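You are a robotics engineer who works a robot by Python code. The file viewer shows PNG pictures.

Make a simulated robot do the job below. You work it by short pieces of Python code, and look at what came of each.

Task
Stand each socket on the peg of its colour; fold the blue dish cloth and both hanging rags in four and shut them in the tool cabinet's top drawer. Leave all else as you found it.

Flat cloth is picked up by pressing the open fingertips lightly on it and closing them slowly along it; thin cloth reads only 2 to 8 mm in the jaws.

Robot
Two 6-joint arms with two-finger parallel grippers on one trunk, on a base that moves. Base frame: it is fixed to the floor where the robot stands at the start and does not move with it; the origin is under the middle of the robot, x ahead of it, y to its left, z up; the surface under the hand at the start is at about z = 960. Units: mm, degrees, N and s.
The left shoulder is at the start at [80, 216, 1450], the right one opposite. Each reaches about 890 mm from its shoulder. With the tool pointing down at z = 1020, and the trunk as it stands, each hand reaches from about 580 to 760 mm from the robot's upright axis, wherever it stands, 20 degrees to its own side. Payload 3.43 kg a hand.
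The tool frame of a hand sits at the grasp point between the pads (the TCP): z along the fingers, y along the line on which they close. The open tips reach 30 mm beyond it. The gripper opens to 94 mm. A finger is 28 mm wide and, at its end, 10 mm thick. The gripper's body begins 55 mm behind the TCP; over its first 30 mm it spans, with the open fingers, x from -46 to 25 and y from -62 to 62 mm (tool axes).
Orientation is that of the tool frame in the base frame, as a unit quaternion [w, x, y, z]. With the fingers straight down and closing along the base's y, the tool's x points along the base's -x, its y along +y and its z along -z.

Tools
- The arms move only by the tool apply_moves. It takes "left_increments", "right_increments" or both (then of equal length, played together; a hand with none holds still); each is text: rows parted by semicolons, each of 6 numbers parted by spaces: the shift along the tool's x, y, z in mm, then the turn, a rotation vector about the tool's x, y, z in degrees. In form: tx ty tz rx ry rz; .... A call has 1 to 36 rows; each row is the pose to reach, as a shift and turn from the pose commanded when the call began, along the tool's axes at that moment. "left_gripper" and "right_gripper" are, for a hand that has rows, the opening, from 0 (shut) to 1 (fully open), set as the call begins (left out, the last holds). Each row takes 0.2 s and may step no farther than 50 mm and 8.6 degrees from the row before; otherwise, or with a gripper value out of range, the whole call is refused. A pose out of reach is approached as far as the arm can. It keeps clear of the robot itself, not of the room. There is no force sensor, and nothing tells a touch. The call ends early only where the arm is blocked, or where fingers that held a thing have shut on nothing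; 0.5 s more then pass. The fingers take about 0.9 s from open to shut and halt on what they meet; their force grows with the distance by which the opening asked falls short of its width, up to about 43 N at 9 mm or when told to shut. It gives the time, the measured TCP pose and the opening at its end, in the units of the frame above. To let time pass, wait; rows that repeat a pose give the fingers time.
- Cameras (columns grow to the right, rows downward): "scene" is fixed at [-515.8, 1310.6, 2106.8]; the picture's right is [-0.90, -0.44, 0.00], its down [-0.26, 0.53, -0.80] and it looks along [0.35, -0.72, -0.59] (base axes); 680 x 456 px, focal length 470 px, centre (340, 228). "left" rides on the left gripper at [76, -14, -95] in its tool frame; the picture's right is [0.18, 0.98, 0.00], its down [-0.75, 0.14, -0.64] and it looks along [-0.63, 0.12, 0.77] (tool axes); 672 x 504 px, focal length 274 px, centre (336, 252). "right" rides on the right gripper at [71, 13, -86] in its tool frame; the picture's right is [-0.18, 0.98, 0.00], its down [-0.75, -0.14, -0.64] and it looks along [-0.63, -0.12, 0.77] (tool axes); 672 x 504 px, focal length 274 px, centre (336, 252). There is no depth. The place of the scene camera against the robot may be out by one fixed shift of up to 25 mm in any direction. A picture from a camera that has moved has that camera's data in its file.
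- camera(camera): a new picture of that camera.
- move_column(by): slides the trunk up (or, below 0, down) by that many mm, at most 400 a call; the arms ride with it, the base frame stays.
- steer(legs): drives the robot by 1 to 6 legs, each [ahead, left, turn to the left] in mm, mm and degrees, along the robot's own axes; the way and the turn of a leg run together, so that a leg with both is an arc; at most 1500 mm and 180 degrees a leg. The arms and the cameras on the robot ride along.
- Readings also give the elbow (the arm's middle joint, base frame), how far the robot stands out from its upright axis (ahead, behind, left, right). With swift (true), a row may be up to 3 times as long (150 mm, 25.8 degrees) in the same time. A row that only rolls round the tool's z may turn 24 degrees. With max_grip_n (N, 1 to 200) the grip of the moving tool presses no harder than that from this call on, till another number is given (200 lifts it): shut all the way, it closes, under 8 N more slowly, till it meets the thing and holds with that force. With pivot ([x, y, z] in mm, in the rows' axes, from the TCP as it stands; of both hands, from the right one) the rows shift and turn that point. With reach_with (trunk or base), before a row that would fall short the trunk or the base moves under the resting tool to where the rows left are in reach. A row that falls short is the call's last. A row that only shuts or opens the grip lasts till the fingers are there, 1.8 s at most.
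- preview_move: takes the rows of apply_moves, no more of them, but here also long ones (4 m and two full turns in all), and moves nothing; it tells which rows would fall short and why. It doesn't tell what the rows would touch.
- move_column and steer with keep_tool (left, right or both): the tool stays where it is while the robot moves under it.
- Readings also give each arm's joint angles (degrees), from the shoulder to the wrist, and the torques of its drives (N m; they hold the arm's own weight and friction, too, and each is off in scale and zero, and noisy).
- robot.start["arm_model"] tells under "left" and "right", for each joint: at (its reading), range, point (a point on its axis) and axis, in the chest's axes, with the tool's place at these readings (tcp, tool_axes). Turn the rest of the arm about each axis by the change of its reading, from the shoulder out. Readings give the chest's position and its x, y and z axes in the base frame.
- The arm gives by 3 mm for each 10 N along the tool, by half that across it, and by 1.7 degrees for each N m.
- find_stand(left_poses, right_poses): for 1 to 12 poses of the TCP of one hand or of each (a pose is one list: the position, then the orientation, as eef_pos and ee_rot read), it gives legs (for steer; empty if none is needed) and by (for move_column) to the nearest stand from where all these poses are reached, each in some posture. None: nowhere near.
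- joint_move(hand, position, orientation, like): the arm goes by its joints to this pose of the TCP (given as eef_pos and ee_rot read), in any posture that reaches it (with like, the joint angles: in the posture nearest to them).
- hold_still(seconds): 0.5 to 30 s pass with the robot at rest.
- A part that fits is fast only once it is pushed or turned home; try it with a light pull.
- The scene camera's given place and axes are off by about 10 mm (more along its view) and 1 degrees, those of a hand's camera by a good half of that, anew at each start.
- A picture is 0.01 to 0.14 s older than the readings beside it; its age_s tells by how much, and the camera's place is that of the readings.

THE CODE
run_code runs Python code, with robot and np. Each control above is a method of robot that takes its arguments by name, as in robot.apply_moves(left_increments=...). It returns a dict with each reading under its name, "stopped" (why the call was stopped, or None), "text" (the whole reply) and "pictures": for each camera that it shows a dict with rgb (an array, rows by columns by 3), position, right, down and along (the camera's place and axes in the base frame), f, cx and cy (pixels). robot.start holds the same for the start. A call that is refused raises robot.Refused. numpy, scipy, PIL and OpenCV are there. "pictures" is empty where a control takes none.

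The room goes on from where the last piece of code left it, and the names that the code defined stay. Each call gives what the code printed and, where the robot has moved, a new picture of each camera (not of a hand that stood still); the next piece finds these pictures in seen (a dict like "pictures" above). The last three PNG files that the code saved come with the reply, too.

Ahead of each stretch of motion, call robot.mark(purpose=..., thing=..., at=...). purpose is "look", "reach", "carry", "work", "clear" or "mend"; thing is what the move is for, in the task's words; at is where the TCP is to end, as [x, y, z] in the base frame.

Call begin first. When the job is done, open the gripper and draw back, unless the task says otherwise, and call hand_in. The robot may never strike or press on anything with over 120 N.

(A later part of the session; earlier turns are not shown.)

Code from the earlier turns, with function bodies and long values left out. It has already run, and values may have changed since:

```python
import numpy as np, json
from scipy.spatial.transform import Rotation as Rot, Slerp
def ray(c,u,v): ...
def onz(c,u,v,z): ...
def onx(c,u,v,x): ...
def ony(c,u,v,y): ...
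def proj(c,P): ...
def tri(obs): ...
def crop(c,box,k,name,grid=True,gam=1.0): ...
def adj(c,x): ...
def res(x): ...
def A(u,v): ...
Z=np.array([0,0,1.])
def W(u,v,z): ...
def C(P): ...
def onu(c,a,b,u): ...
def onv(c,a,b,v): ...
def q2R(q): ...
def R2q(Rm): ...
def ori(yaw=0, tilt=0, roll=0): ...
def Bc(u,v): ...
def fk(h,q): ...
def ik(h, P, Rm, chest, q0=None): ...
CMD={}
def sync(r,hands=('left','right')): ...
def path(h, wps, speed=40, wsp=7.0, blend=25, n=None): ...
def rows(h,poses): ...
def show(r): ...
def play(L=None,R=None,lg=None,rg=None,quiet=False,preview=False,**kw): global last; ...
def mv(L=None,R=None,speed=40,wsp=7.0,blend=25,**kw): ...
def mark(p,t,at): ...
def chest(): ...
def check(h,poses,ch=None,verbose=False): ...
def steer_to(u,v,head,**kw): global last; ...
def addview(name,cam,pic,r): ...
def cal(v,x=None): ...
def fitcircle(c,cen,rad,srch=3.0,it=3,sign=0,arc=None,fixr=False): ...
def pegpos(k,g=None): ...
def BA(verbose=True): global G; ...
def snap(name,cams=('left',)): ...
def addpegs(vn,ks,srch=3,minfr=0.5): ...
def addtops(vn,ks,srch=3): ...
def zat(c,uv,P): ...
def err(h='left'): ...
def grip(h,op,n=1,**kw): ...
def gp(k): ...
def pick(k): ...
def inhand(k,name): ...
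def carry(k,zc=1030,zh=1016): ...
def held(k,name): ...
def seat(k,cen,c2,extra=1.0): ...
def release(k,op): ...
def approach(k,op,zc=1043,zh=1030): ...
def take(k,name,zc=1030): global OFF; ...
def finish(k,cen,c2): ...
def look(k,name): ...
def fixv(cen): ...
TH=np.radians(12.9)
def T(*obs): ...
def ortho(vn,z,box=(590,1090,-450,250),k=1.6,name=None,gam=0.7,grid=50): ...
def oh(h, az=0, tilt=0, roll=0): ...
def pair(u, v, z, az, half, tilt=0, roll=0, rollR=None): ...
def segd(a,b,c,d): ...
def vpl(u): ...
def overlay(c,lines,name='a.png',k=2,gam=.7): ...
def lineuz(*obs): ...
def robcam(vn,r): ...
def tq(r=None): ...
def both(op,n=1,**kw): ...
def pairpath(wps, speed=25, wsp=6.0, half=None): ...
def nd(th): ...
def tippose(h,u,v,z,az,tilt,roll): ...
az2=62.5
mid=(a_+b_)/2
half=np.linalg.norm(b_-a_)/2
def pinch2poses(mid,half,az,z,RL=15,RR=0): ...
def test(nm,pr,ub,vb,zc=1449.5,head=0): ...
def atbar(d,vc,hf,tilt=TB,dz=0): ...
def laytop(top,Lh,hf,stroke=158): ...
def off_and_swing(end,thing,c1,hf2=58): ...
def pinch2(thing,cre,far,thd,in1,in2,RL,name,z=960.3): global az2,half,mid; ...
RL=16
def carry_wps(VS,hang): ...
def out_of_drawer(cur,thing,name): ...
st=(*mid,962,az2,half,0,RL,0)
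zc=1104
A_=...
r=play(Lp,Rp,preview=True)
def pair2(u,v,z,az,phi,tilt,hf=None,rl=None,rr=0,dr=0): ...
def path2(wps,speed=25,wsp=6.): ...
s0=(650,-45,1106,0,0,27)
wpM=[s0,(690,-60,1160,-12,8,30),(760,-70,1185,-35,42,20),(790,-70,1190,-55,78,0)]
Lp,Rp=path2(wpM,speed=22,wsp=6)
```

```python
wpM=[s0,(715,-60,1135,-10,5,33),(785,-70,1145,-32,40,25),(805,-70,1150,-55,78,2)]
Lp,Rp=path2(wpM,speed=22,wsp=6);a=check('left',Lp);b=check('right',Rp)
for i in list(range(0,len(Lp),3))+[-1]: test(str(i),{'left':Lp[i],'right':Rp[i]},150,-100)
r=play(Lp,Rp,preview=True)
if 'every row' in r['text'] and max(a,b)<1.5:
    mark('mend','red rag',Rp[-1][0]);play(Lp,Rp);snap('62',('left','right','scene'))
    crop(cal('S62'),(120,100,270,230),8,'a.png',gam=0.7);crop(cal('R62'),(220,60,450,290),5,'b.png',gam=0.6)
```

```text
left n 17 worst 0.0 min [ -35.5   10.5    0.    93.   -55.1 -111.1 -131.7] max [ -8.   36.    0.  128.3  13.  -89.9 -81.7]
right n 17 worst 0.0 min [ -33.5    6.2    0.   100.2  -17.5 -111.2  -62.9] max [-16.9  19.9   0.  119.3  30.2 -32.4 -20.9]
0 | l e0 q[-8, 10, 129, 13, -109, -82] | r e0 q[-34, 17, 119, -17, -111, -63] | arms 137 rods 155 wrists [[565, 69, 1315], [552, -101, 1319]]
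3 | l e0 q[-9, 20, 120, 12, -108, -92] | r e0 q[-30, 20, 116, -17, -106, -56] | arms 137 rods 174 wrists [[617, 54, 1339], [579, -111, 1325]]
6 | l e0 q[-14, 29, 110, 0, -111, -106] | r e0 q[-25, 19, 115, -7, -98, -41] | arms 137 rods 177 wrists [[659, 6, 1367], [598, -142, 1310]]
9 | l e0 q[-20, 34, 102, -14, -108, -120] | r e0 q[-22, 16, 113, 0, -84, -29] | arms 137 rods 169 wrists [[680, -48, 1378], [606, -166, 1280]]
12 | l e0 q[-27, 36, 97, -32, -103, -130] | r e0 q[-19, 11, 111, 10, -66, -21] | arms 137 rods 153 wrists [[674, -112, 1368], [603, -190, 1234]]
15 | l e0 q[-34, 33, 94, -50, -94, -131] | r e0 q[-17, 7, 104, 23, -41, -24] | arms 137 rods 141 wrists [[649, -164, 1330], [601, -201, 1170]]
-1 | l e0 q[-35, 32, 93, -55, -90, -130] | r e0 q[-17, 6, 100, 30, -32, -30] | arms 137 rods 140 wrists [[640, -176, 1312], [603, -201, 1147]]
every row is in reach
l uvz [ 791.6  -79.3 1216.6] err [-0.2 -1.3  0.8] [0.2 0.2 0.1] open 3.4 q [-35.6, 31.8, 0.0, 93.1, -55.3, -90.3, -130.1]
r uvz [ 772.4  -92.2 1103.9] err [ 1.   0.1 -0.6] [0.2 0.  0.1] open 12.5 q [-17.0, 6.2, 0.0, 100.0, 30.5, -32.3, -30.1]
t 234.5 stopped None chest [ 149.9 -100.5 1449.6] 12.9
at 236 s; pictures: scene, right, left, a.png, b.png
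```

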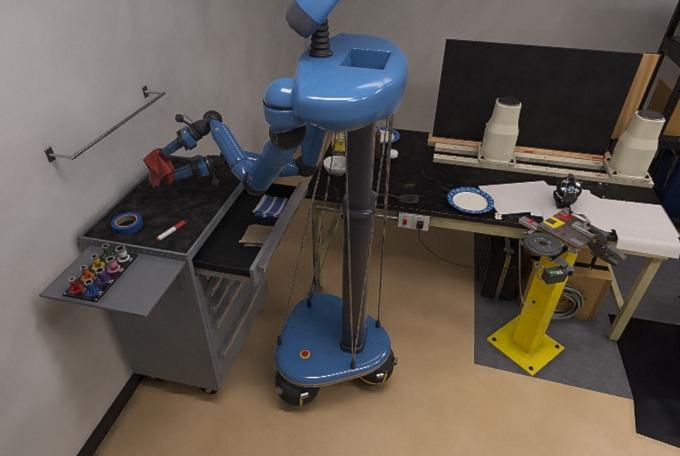

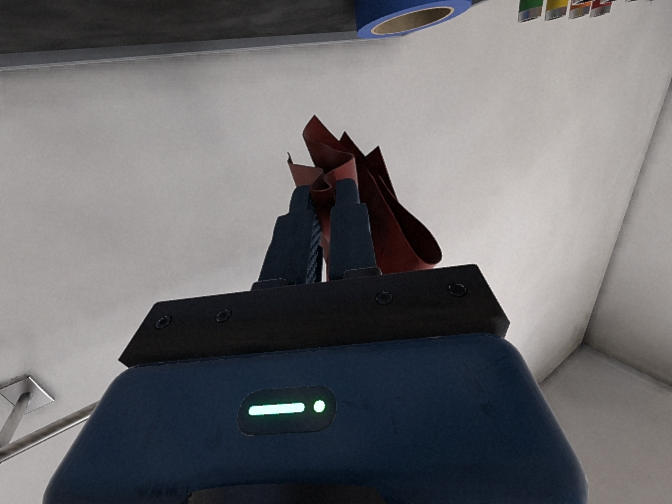

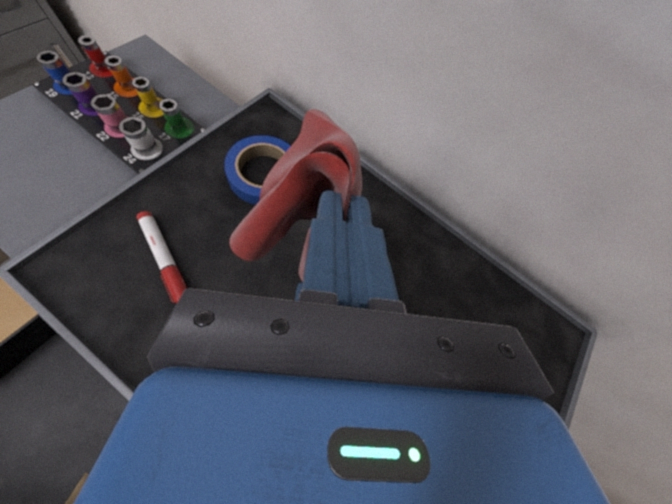

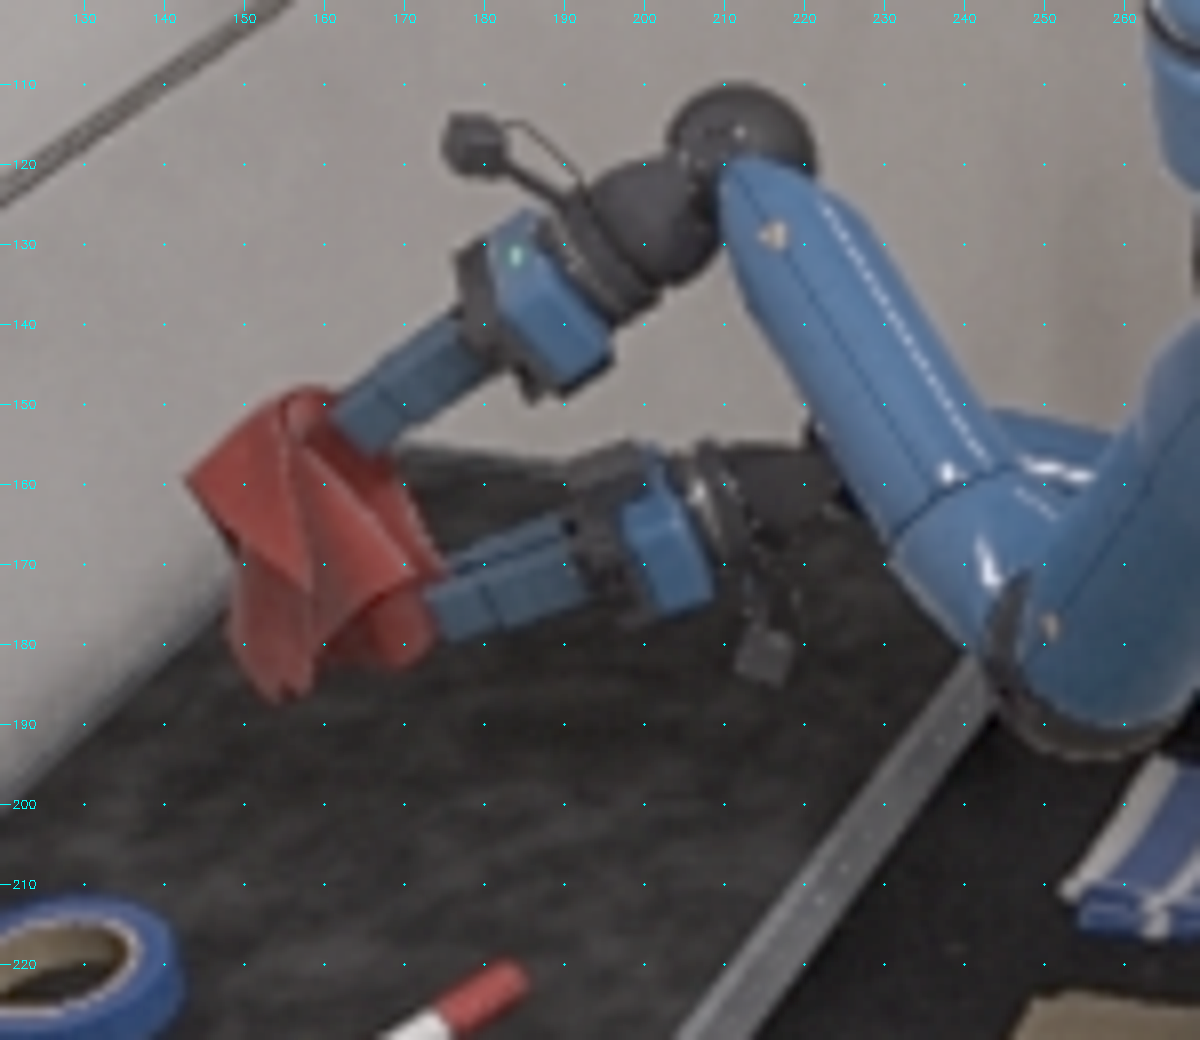

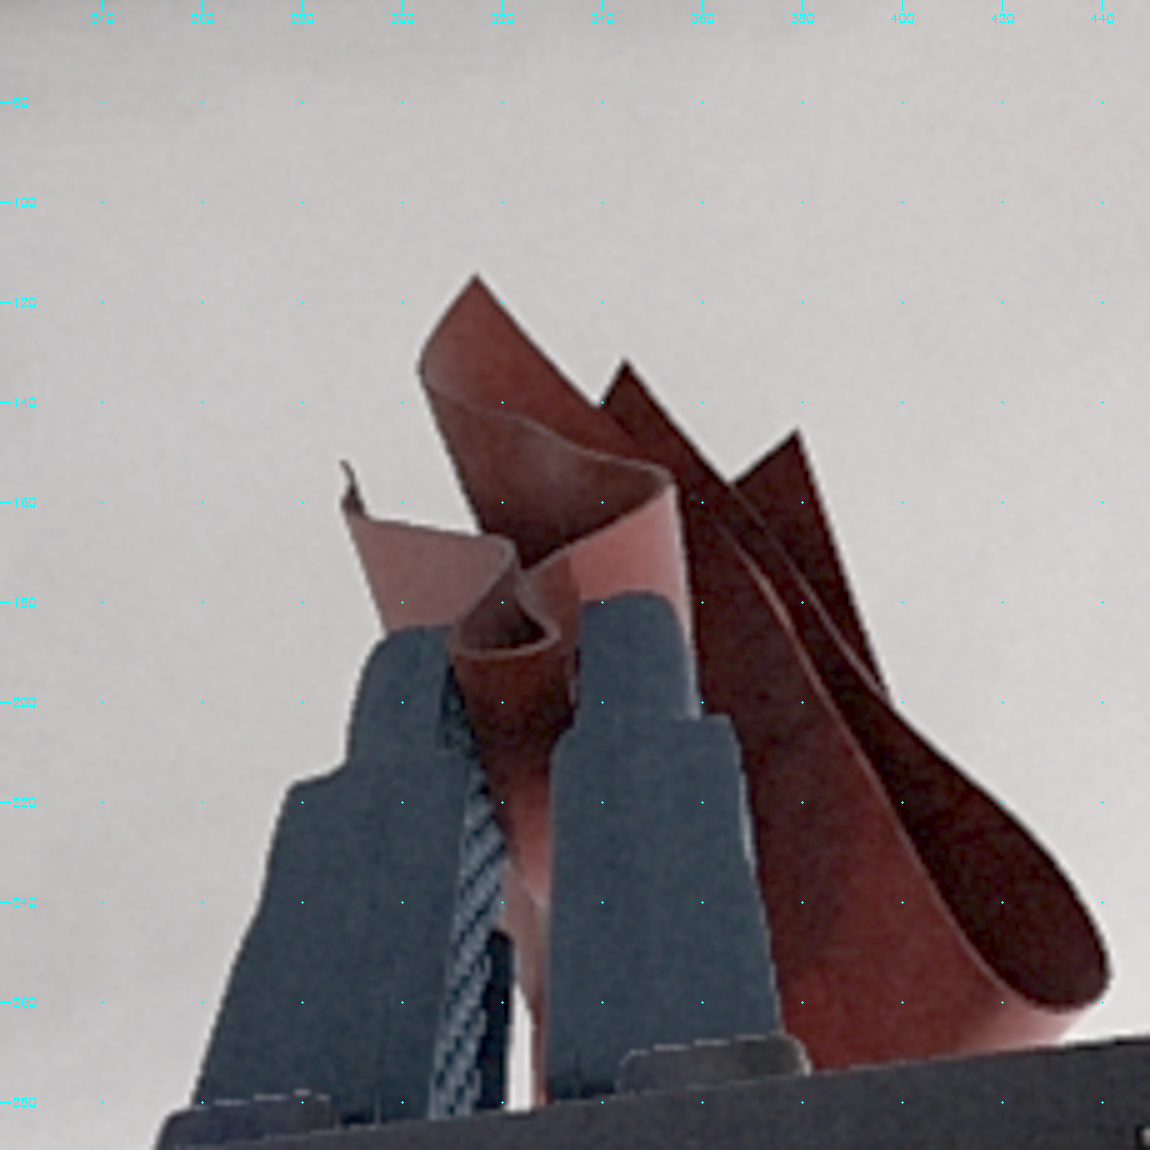

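```python
pl,Rl=CMD['left'];pr_,Rr_=CMD['right']
Lp=path('left',[(pl+Z*60,Rl)],n=4);Rp=path('right',[(pr_-Rr_[:,2]*45-Z*8,Rr_)],n=4)
check('left',Lp);check('right',Rp)
mark('mend','red rag',Rp[-1][0])
grip('right',44,quiet=True,max_grip_n=200)
play(Lp,Rp);snap('63',('left','right','scene'))
crop(cal('S63'),(120,100,230,210),10,'a.png',gam=0.7);crop(cal('R63'),(240,90,450,290),5,'b.png',gam=0.6);crop(cal('L63'),(210,90,420,300),5,'c.png',gam=0.6)
```

```text
left n 4 worst 0.0 min [ -35.4   32.8    0.    94.2  -55.3  -94.7 -136.8] max [ -35.4   36.7    0.    96.5  -55.1  -91.2 -131.7]
right n 4 worst 0.0 min [-16.6  -0.4   0.  102.3  30.3 -34.5 -31.4] max [-15.1   4.5   0.  108.1  31.9 -33.  -30. ]
l uvz [ 791.5  -78.9 1276.2] err [-0.3 -0.8  0.4] [0.1 0.2 0. ] open 3.4 q [-35.5, 37.0, 0.0, 96.3, -55.4, -95.0, -136.9]
r uvz [ 733.9 -115.6 1105.8] err [-0.5  0.6 -0.1] [ 0.1  0.1 -0.4] open 43.7 q [-15.4, -0.4, 0.0, 108.2, 30.9, -34.3, -30.3]
t 237.9 stopped None chest [ 149.4 -100.6 1449.6] 12.9
at 239 s; pictures: scene, right, left, a.png, b.png, c.png
```

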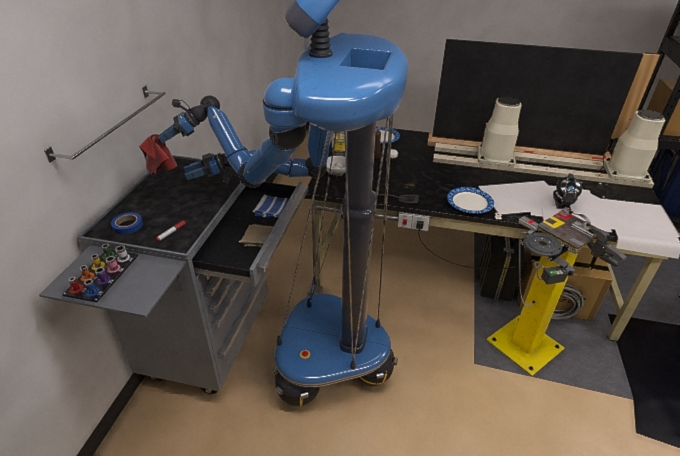

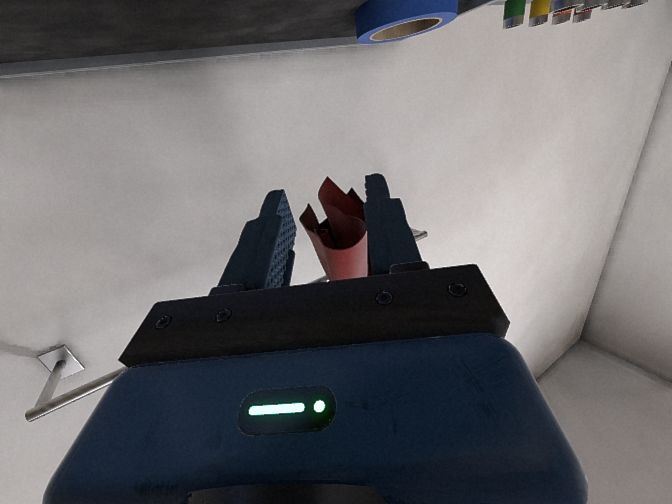

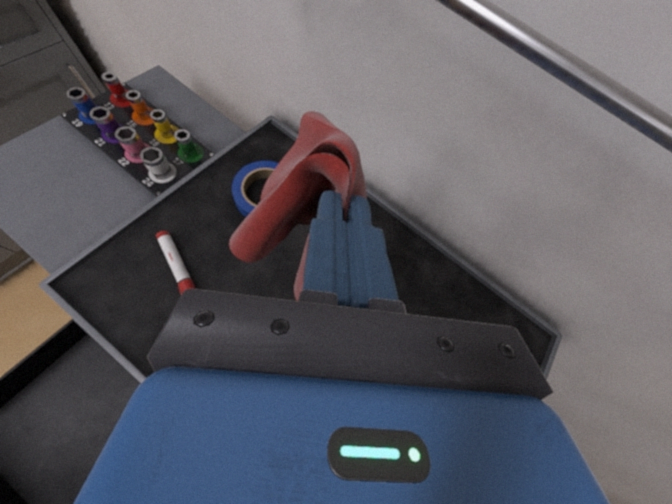

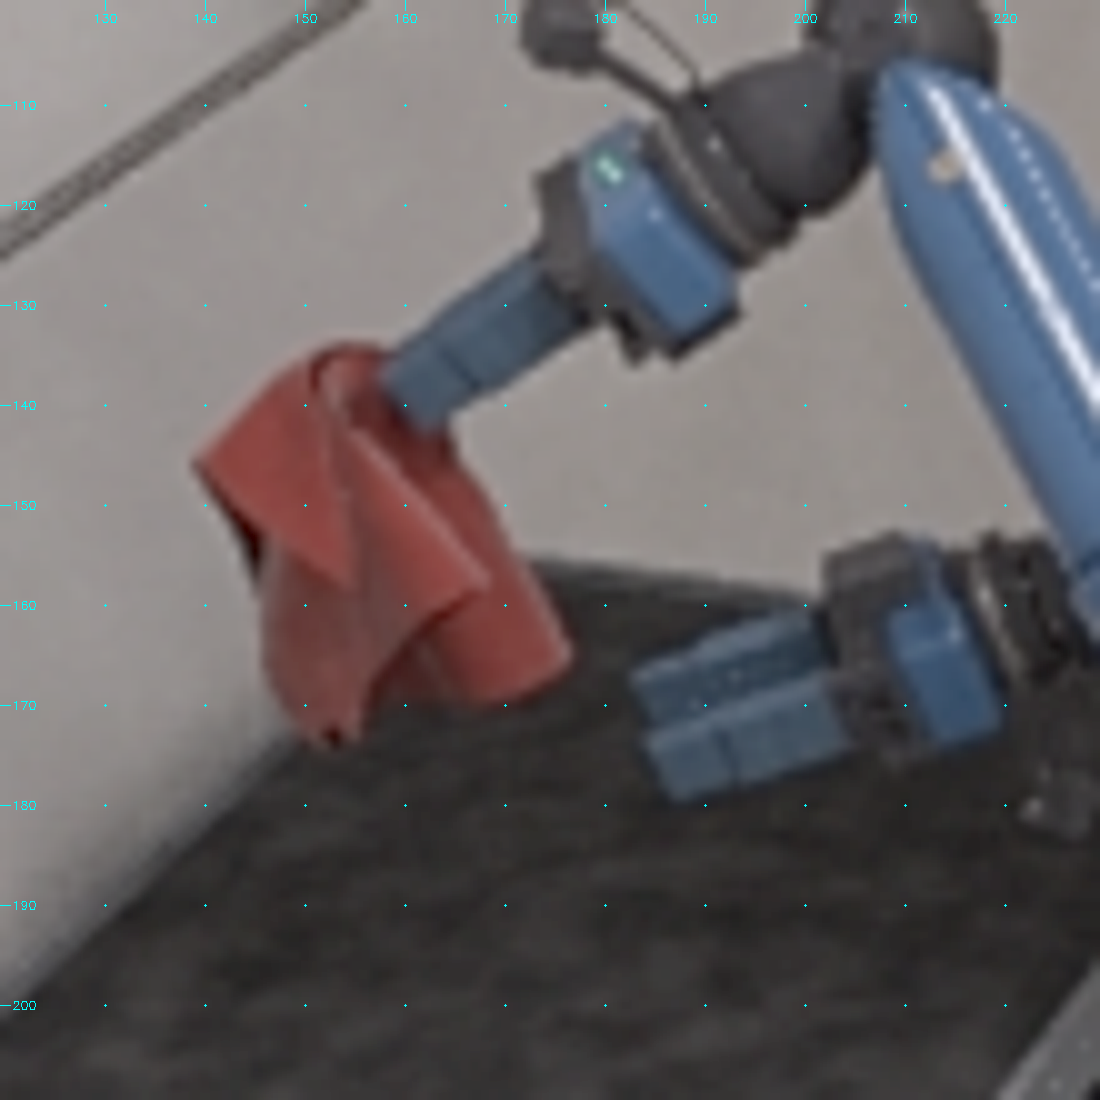

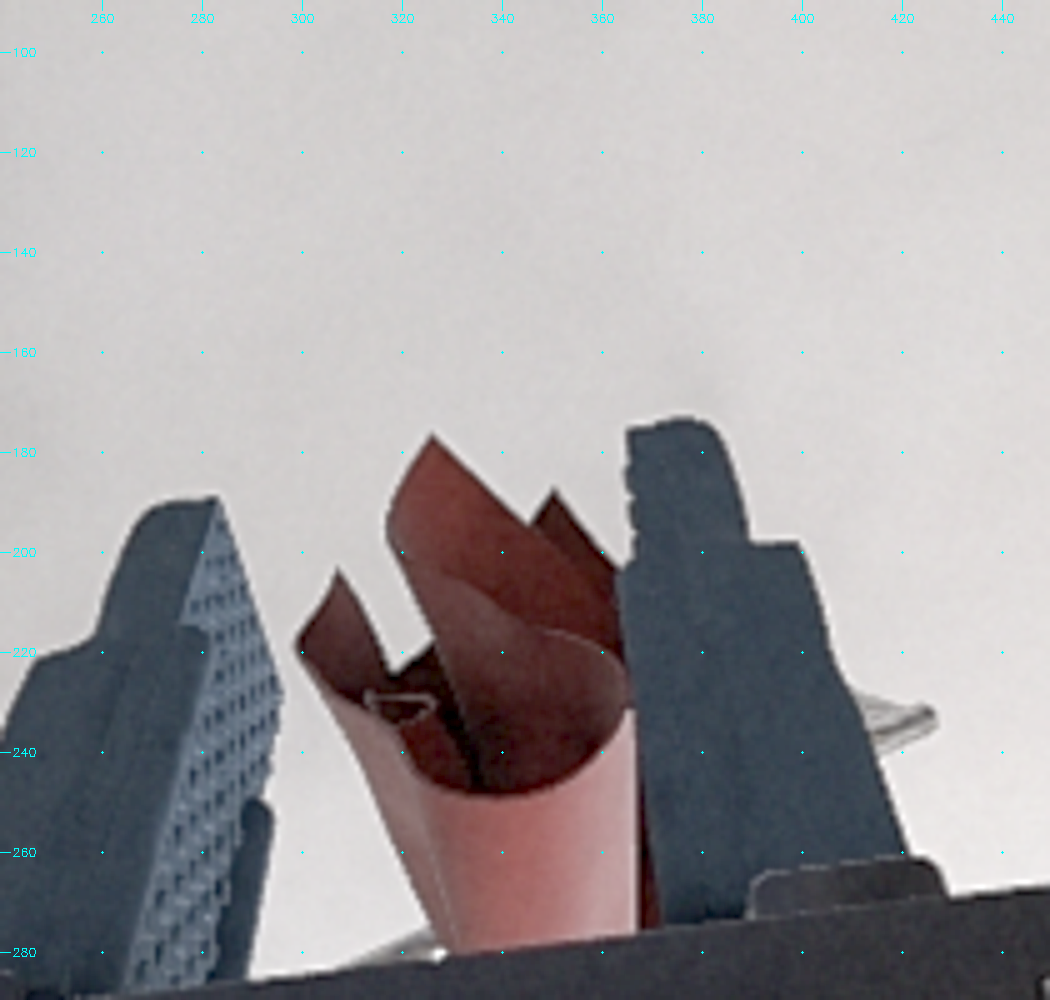

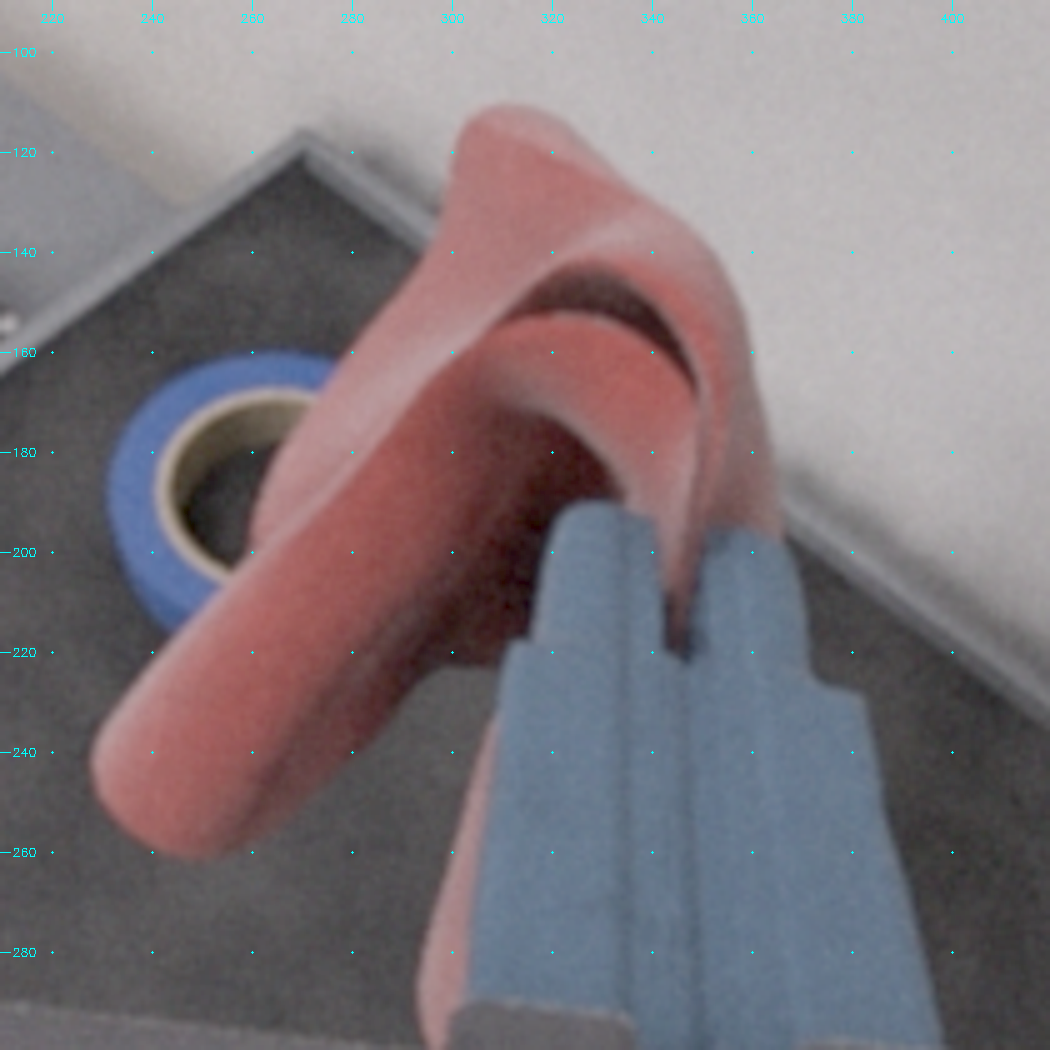

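```python
snap('64',('left','right','scene'))
import inspect
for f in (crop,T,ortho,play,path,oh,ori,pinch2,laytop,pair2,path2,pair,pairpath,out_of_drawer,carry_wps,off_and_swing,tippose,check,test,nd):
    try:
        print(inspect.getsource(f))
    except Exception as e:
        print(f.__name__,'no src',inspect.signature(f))
crop(cal('R64'),(0,0,672,504),2,'a.png')
crop(cal('S64'),(100,90,260,230),6,'b.png')
crop(cal('L64'),(0,0,672,504),2,'c.png')
```

```text
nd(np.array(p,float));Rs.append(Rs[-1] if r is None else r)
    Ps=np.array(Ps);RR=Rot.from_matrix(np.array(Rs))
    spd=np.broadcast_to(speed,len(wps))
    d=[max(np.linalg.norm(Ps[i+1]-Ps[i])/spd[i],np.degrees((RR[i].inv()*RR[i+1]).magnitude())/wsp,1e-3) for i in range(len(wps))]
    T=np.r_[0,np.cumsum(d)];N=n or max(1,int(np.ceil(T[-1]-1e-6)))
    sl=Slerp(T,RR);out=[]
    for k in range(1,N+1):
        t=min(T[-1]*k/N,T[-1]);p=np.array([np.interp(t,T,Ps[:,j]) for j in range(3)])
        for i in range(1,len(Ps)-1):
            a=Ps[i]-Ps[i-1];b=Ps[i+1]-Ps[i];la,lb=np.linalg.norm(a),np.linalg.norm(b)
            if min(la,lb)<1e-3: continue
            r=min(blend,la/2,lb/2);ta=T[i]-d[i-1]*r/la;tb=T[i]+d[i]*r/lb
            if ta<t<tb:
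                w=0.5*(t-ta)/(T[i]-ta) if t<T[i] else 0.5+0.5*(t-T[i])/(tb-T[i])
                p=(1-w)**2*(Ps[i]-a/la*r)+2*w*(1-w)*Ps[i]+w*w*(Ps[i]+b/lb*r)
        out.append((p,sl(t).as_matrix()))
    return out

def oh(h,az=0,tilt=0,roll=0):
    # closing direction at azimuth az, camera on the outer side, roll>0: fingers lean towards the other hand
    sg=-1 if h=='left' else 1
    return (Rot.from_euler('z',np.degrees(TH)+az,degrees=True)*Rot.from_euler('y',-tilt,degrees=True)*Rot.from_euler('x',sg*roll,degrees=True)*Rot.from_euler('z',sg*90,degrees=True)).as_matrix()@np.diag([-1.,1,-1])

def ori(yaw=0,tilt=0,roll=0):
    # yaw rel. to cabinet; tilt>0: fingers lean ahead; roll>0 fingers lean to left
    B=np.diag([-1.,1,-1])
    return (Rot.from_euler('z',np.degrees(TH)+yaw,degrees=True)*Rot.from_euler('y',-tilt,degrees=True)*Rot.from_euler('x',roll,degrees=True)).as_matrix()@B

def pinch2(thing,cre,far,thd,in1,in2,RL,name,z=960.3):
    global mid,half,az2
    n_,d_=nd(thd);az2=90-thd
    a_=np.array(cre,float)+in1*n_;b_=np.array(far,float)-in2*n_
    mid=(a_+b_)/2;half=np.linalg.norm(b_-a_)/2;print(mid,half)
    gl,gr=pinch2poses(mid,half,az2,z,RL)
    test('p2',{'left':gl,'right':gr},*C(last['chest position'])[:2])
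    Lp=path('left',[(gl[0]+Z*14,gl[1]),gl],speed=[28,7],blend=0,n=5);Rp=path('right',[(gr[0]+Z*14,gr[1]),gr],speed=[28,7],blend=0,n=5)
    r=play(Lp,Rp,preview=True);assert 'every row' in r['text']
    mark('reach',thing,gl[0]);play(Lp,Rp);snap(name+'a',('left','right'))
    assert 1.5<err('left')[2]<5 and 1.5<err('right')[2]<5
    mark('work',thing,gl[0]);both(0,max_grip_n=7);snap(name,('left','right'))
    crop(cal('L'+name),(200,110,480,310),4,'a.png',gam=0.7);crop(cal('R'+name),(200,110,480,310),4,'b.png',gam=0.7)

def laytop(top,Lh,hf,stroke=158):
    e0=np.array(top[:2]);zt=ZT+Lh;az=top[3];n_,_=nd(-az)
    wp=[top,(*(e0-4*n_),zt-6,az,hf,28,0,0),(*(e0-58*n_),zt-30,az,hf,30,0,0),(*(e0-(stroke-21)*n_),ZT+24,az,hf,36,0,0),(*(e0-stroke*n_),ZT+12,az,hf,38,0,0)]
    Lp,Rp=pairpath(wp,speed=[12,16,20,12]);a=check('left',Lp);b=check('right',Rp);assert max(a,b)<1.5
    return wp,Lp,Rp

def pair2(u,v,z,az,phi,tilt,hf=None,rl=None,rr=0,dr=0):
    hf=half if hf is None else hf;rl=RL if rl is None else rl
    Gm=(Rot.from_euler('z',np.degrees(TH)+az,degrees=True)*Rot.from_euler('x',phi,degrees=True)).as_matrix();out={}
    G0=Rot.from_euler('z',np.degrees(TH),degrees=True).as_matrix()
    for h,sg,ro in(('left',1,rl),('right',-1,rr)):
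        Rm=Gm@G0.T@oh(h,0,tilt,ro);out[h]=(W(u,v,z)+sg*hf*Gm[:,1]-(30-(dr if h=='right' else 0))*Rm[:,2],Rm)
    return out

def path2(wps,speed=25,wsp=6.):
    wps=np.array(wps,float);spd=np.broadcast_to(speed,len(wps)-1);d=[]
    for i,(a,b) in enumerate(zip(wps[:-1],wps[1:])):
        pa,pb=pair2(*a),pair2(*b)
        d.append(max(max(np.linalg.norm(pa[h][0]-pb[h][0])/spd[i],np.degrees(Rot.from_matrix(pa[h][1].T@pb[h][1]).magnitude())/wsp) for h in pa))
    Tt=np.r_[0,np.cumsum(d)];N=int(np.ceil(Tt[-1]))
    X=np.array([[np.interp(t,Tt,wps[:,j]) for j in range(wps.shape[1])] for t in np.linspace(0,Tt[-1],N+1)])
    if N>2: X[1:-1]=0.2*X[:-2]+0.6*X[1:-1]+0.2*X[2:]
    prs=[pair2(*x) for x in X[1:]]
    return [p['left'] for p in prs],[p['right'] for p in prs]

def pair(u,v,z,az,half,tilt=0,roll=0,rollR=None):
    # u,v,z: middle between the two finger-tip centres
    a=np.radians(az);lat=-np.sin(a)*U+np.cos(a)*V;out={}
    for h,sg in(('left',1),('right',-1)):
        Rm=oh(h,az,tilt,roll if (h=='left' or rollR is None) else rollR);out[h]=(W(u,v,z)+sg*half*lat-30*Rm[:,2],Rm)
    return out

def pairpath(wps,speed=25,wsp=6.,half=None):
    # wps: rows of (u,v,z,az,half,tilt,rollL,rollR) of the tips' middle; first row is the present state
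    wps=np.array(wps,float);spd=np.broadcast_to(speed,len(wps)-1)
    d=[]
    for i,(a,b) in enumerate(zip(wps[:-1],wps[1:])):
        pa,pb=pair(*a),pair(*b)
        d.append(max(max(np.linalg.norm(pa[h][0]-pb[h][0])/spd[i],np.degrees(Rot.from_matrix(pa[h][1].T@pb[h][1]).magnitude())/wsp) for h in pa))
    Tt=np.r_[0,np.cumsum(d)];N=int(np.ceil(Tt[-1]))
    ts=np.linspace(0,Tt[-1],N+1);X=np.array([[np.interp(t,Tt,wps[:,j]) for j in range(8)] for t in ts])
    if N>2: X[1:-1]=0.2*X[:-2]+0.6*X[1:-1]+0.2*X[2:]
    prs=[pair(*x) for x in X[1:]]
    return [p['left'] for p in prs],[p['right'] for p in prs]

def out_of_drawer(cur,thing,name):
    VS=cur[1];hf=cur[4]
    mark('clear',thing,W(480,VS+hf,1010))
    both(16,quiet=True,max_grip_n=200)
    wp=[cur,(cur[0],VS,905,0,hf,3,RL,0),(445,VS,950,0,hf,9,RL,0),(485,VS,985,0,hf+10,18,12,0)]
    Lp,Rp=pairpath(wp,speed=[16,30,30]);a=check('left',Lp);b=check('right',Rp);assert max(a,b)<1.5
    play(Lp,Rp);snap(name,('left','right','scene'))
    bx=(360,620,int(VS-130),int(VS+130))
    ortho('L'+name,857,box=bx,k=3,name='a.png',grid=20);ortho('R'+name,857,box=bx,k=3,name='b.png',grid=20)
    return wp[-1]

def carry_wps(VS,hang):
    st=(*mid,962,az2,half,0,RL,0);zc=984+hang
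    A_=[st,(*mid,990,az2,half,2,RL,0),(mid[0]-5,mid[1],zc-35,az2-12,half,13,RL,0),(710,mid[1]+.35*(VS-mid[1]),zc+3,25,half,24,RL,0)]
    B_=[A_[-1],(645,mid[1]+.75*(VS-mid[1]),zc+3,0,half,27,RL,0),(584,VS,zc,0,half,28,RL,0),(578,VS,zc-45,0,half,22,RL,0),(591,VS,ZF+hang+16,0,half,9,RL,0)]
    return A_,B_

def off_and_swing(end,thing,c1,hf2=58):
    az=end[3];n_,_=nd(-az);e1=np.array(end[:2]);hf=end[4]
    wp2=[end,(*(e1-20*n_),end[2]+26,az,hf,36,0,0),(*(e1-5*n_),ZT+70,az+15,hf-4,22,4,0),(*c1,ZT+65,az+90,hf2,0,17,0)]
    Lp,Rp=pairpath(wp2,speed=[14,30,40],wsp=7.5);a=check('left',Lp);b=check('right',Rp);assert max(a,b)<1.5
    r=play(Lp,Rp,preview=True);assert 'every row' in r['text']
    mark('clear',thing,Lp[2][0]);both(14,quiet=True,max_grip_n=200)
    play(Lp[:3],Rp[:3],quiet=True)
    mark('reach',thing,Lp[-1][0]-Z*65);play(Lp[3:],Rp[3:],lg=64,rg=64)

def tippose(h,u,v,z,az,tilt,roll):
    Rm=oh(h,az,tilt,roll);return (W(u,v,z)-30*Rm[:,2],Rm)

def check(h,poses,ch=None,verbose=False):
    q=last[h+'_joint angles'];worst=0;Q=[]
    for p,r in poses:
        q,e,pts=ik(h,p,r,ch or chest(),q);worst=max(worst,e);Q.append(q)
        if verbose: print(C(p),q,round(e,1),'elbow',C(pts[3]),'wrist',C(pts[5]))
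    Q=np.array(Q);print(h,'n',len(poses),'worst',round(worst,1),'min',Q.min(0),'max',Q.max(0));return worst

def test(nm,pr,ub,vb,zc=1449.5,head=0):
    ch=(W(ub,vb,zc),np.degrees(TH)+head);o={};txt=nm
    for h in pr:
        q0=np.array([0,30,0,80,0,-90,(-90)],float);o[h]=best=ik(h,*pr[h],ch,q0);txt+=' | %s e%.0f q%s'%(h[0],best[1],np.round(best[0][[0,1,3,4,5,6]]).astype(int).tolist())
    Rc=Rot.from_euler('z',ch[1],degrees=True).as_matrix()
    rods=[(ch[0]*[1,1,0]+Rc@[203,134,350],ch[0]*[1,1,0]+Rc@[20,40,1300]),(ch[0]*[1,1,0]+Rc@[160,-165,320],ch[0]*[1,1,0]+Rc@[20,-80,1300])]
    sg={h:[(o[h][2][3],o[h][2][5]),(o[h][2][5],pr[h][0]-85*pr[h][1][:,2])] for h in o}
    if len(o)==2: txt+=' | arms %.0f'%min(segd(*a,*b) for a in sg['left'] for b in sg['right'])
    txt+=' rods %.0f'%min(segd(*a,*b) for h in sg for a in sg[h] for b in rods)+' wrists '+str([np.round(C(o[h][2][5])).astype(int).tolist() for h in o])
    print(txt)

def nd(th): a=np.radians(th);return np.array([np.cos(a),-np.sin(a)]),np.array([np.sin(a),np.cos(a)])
at 239 s; pictures: a.png, b.png, c.png
```

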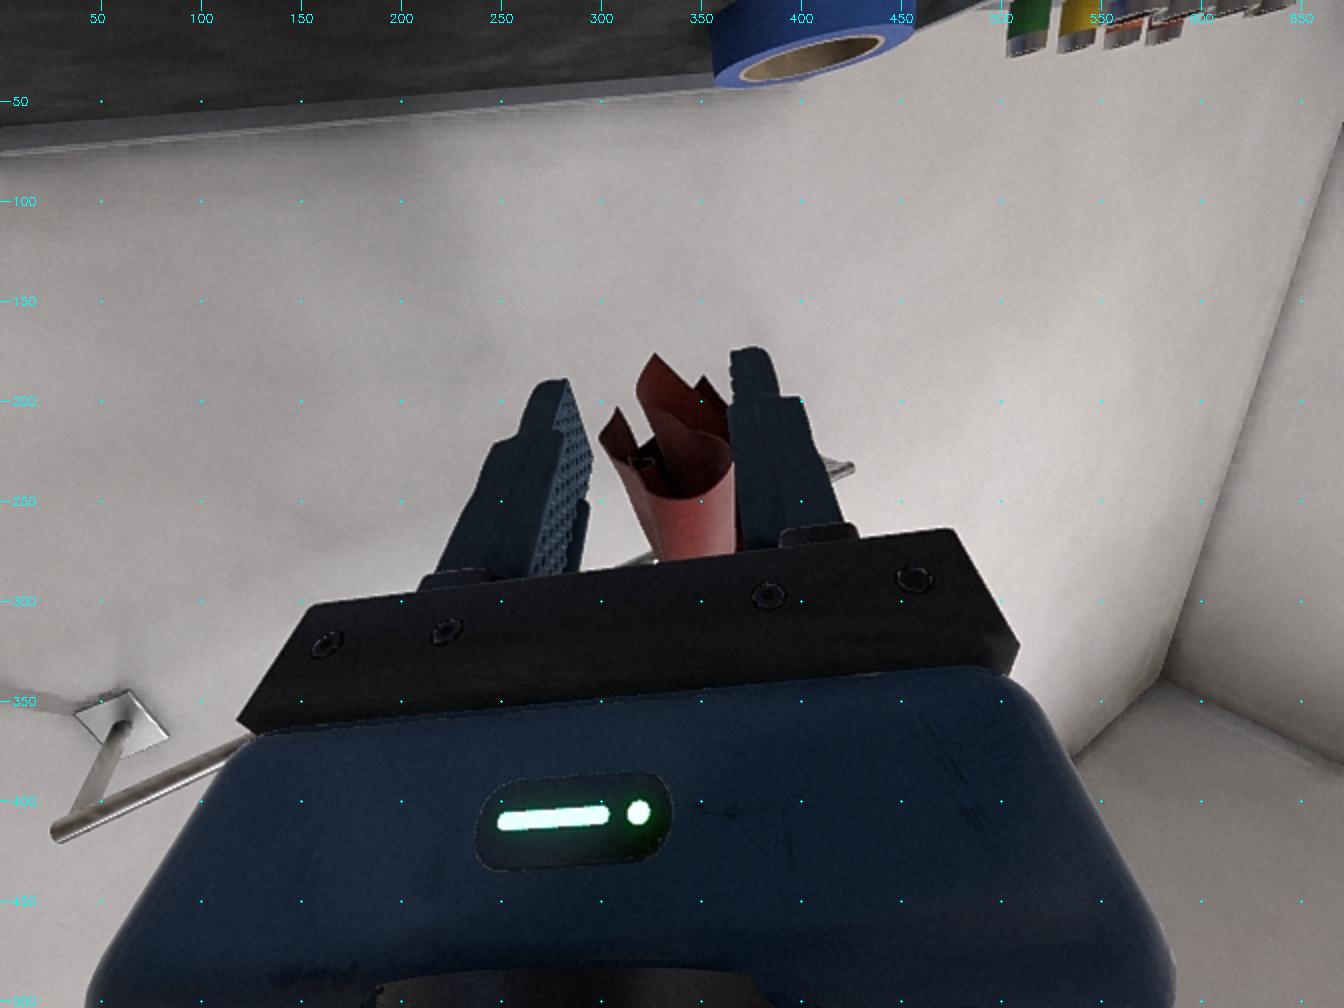

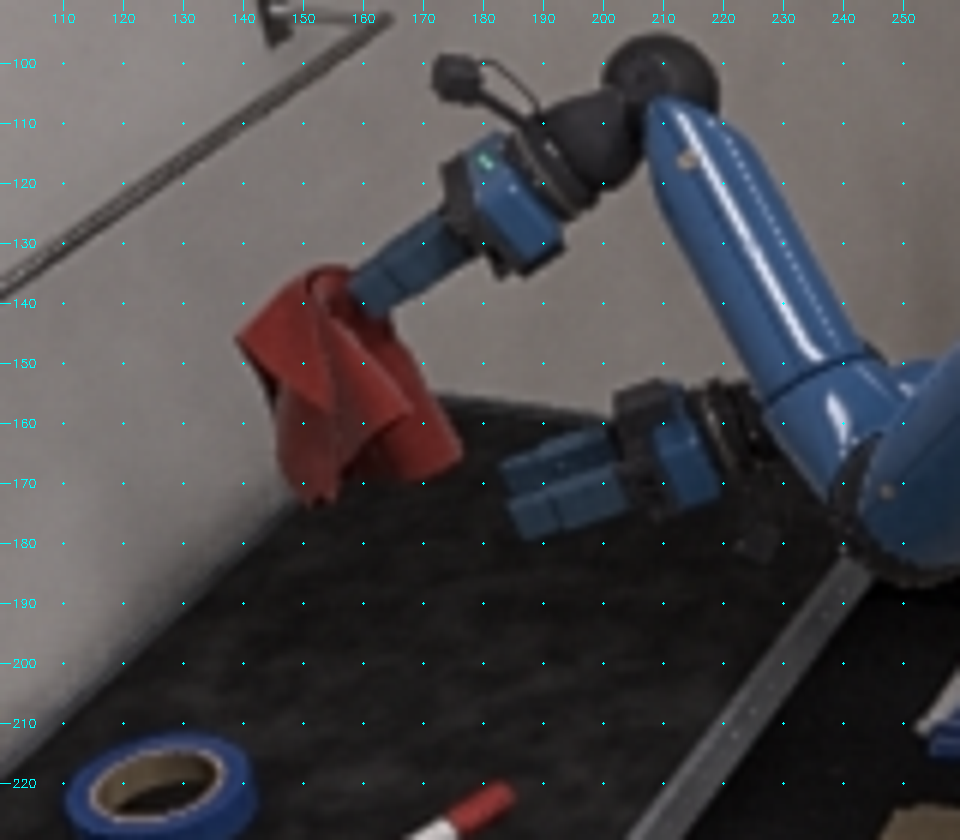

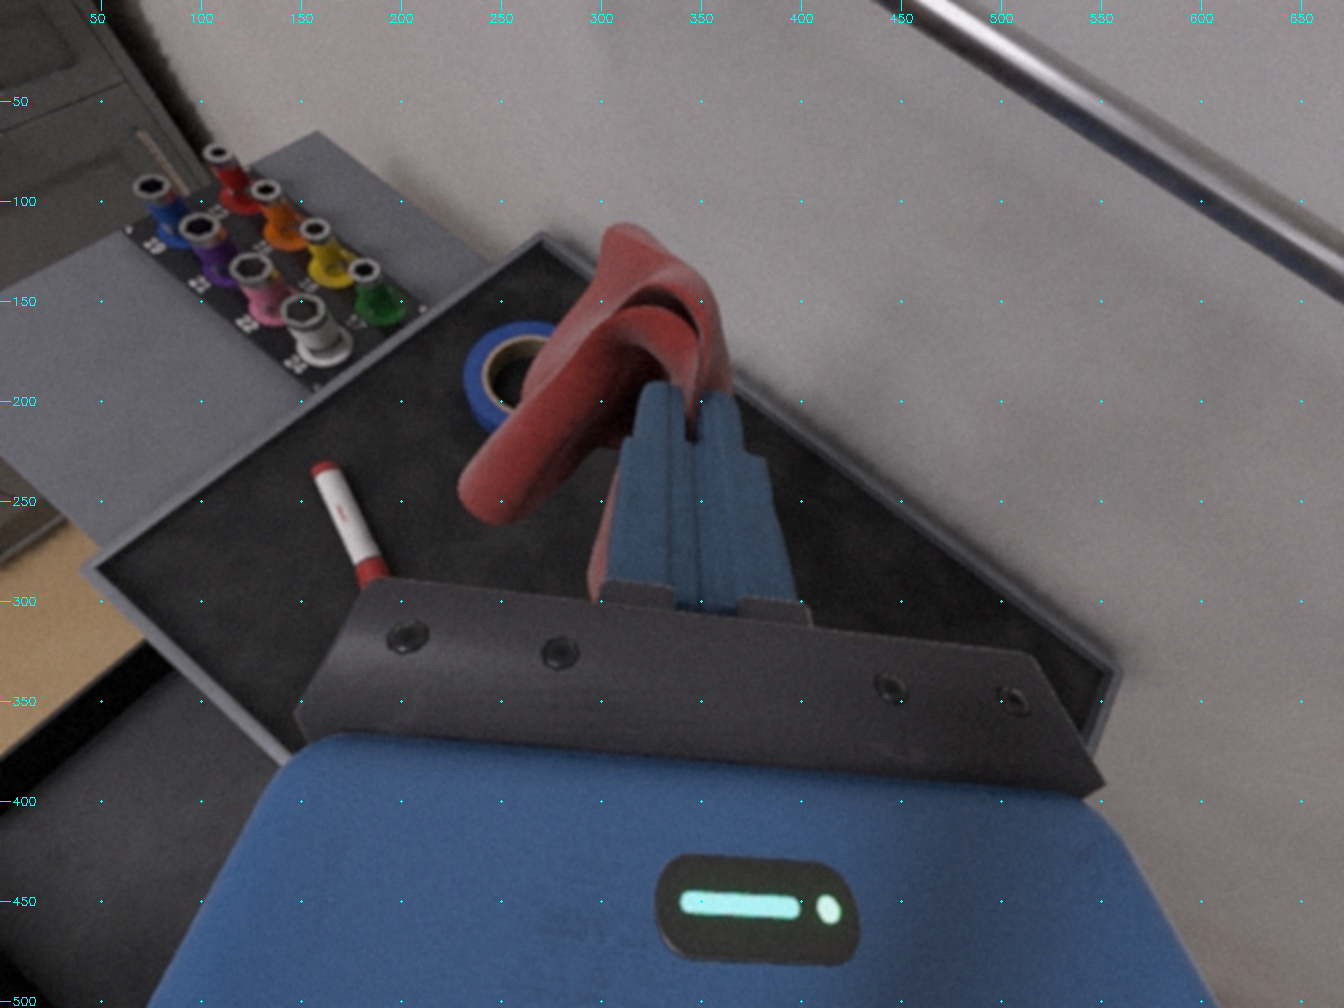

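```python
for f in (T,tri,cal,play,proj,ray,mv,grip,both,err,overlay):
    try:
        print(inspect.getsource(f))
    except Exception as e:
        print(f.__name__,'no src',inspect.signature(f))
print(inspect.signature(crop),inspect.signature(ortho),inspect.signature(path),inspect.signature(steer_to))
crop(cal('R64'),(280,150,400,290),8,'a.png',gam=0.6)
crop(cal('R62'),(250,90,410,260),6,'b.png',gam=0.6)
```

```text
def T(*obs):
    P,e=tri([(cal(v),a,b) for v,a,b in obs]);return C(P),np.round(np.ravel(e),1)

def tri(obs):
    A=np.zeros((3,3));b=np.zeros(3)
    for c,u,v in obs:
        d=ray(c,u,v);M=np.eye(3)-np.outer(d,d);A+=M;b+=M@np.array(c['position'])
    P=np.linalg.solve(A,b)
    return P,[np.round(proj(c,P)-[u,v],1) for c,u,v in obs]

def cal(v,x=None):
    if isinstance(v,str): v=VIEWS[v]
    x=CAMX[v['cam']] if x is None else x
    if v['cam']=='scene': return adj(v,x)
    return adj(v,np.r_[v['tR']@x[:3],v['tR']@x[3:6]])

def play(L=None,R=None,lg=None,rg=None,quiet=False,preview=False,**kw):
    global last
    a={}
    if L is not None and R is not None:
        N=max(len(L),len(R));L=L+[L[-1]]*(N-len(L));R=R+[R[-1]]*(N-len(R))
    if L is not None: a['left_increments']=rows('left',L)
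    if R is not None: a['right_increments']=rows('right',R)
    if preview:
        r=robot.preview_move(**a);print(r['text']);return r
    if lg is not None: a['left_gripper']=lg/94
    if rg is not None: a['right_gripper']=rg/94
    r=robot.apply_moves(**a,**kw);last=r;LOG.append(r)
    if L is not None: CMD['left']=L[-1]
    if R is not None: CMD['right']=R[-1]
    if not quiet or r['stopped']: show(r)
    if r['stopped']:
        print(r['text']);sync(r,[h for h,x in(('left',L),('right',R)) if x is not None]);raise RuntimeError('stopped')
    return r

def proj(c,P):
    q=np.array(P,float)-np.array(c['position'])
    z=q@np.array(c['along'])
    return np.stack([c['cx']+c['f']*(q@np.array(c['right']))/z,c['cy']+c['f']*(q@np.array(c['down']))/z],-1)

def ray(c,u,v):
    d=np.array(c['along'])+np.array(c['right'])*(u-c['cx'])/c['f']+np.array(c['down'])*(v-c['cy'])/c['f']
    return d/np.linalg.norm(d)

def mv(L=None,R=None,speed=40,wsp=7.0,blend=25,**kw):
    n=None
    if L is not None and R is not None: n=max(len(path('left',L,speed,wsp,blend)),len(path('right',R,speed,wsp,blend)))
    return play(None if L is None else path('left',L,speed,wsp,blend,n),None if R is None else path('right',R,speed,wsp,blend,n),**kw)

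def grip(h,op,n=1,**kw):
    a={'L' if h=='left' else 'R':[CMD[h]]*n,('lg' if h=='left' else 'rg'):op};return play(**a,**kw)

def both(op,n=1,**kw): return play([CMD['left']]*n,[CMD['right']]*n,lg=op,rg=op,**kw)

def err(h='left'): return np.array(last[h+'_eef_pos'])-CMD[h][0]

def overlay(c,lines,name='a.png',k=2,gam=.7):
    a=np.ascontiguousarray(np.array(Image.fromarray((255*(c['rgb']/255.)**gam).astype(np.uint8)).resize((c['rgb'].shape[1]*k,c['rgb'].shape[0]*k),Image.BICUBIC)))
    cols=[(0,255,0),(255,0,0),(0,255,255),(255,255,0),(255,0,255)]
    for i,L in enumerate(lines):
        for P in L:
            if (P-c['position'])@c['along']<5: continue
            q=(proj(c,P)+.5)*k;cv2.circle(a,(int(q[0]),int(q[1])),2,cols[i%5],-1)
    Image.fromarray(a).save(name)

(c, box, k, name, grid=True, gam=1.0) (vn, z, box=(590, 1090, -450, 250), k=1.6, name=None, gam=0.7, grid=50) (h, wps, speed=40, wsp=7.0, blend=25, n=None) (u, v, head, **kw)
at 239 s; pictures: a.png, b.png
```

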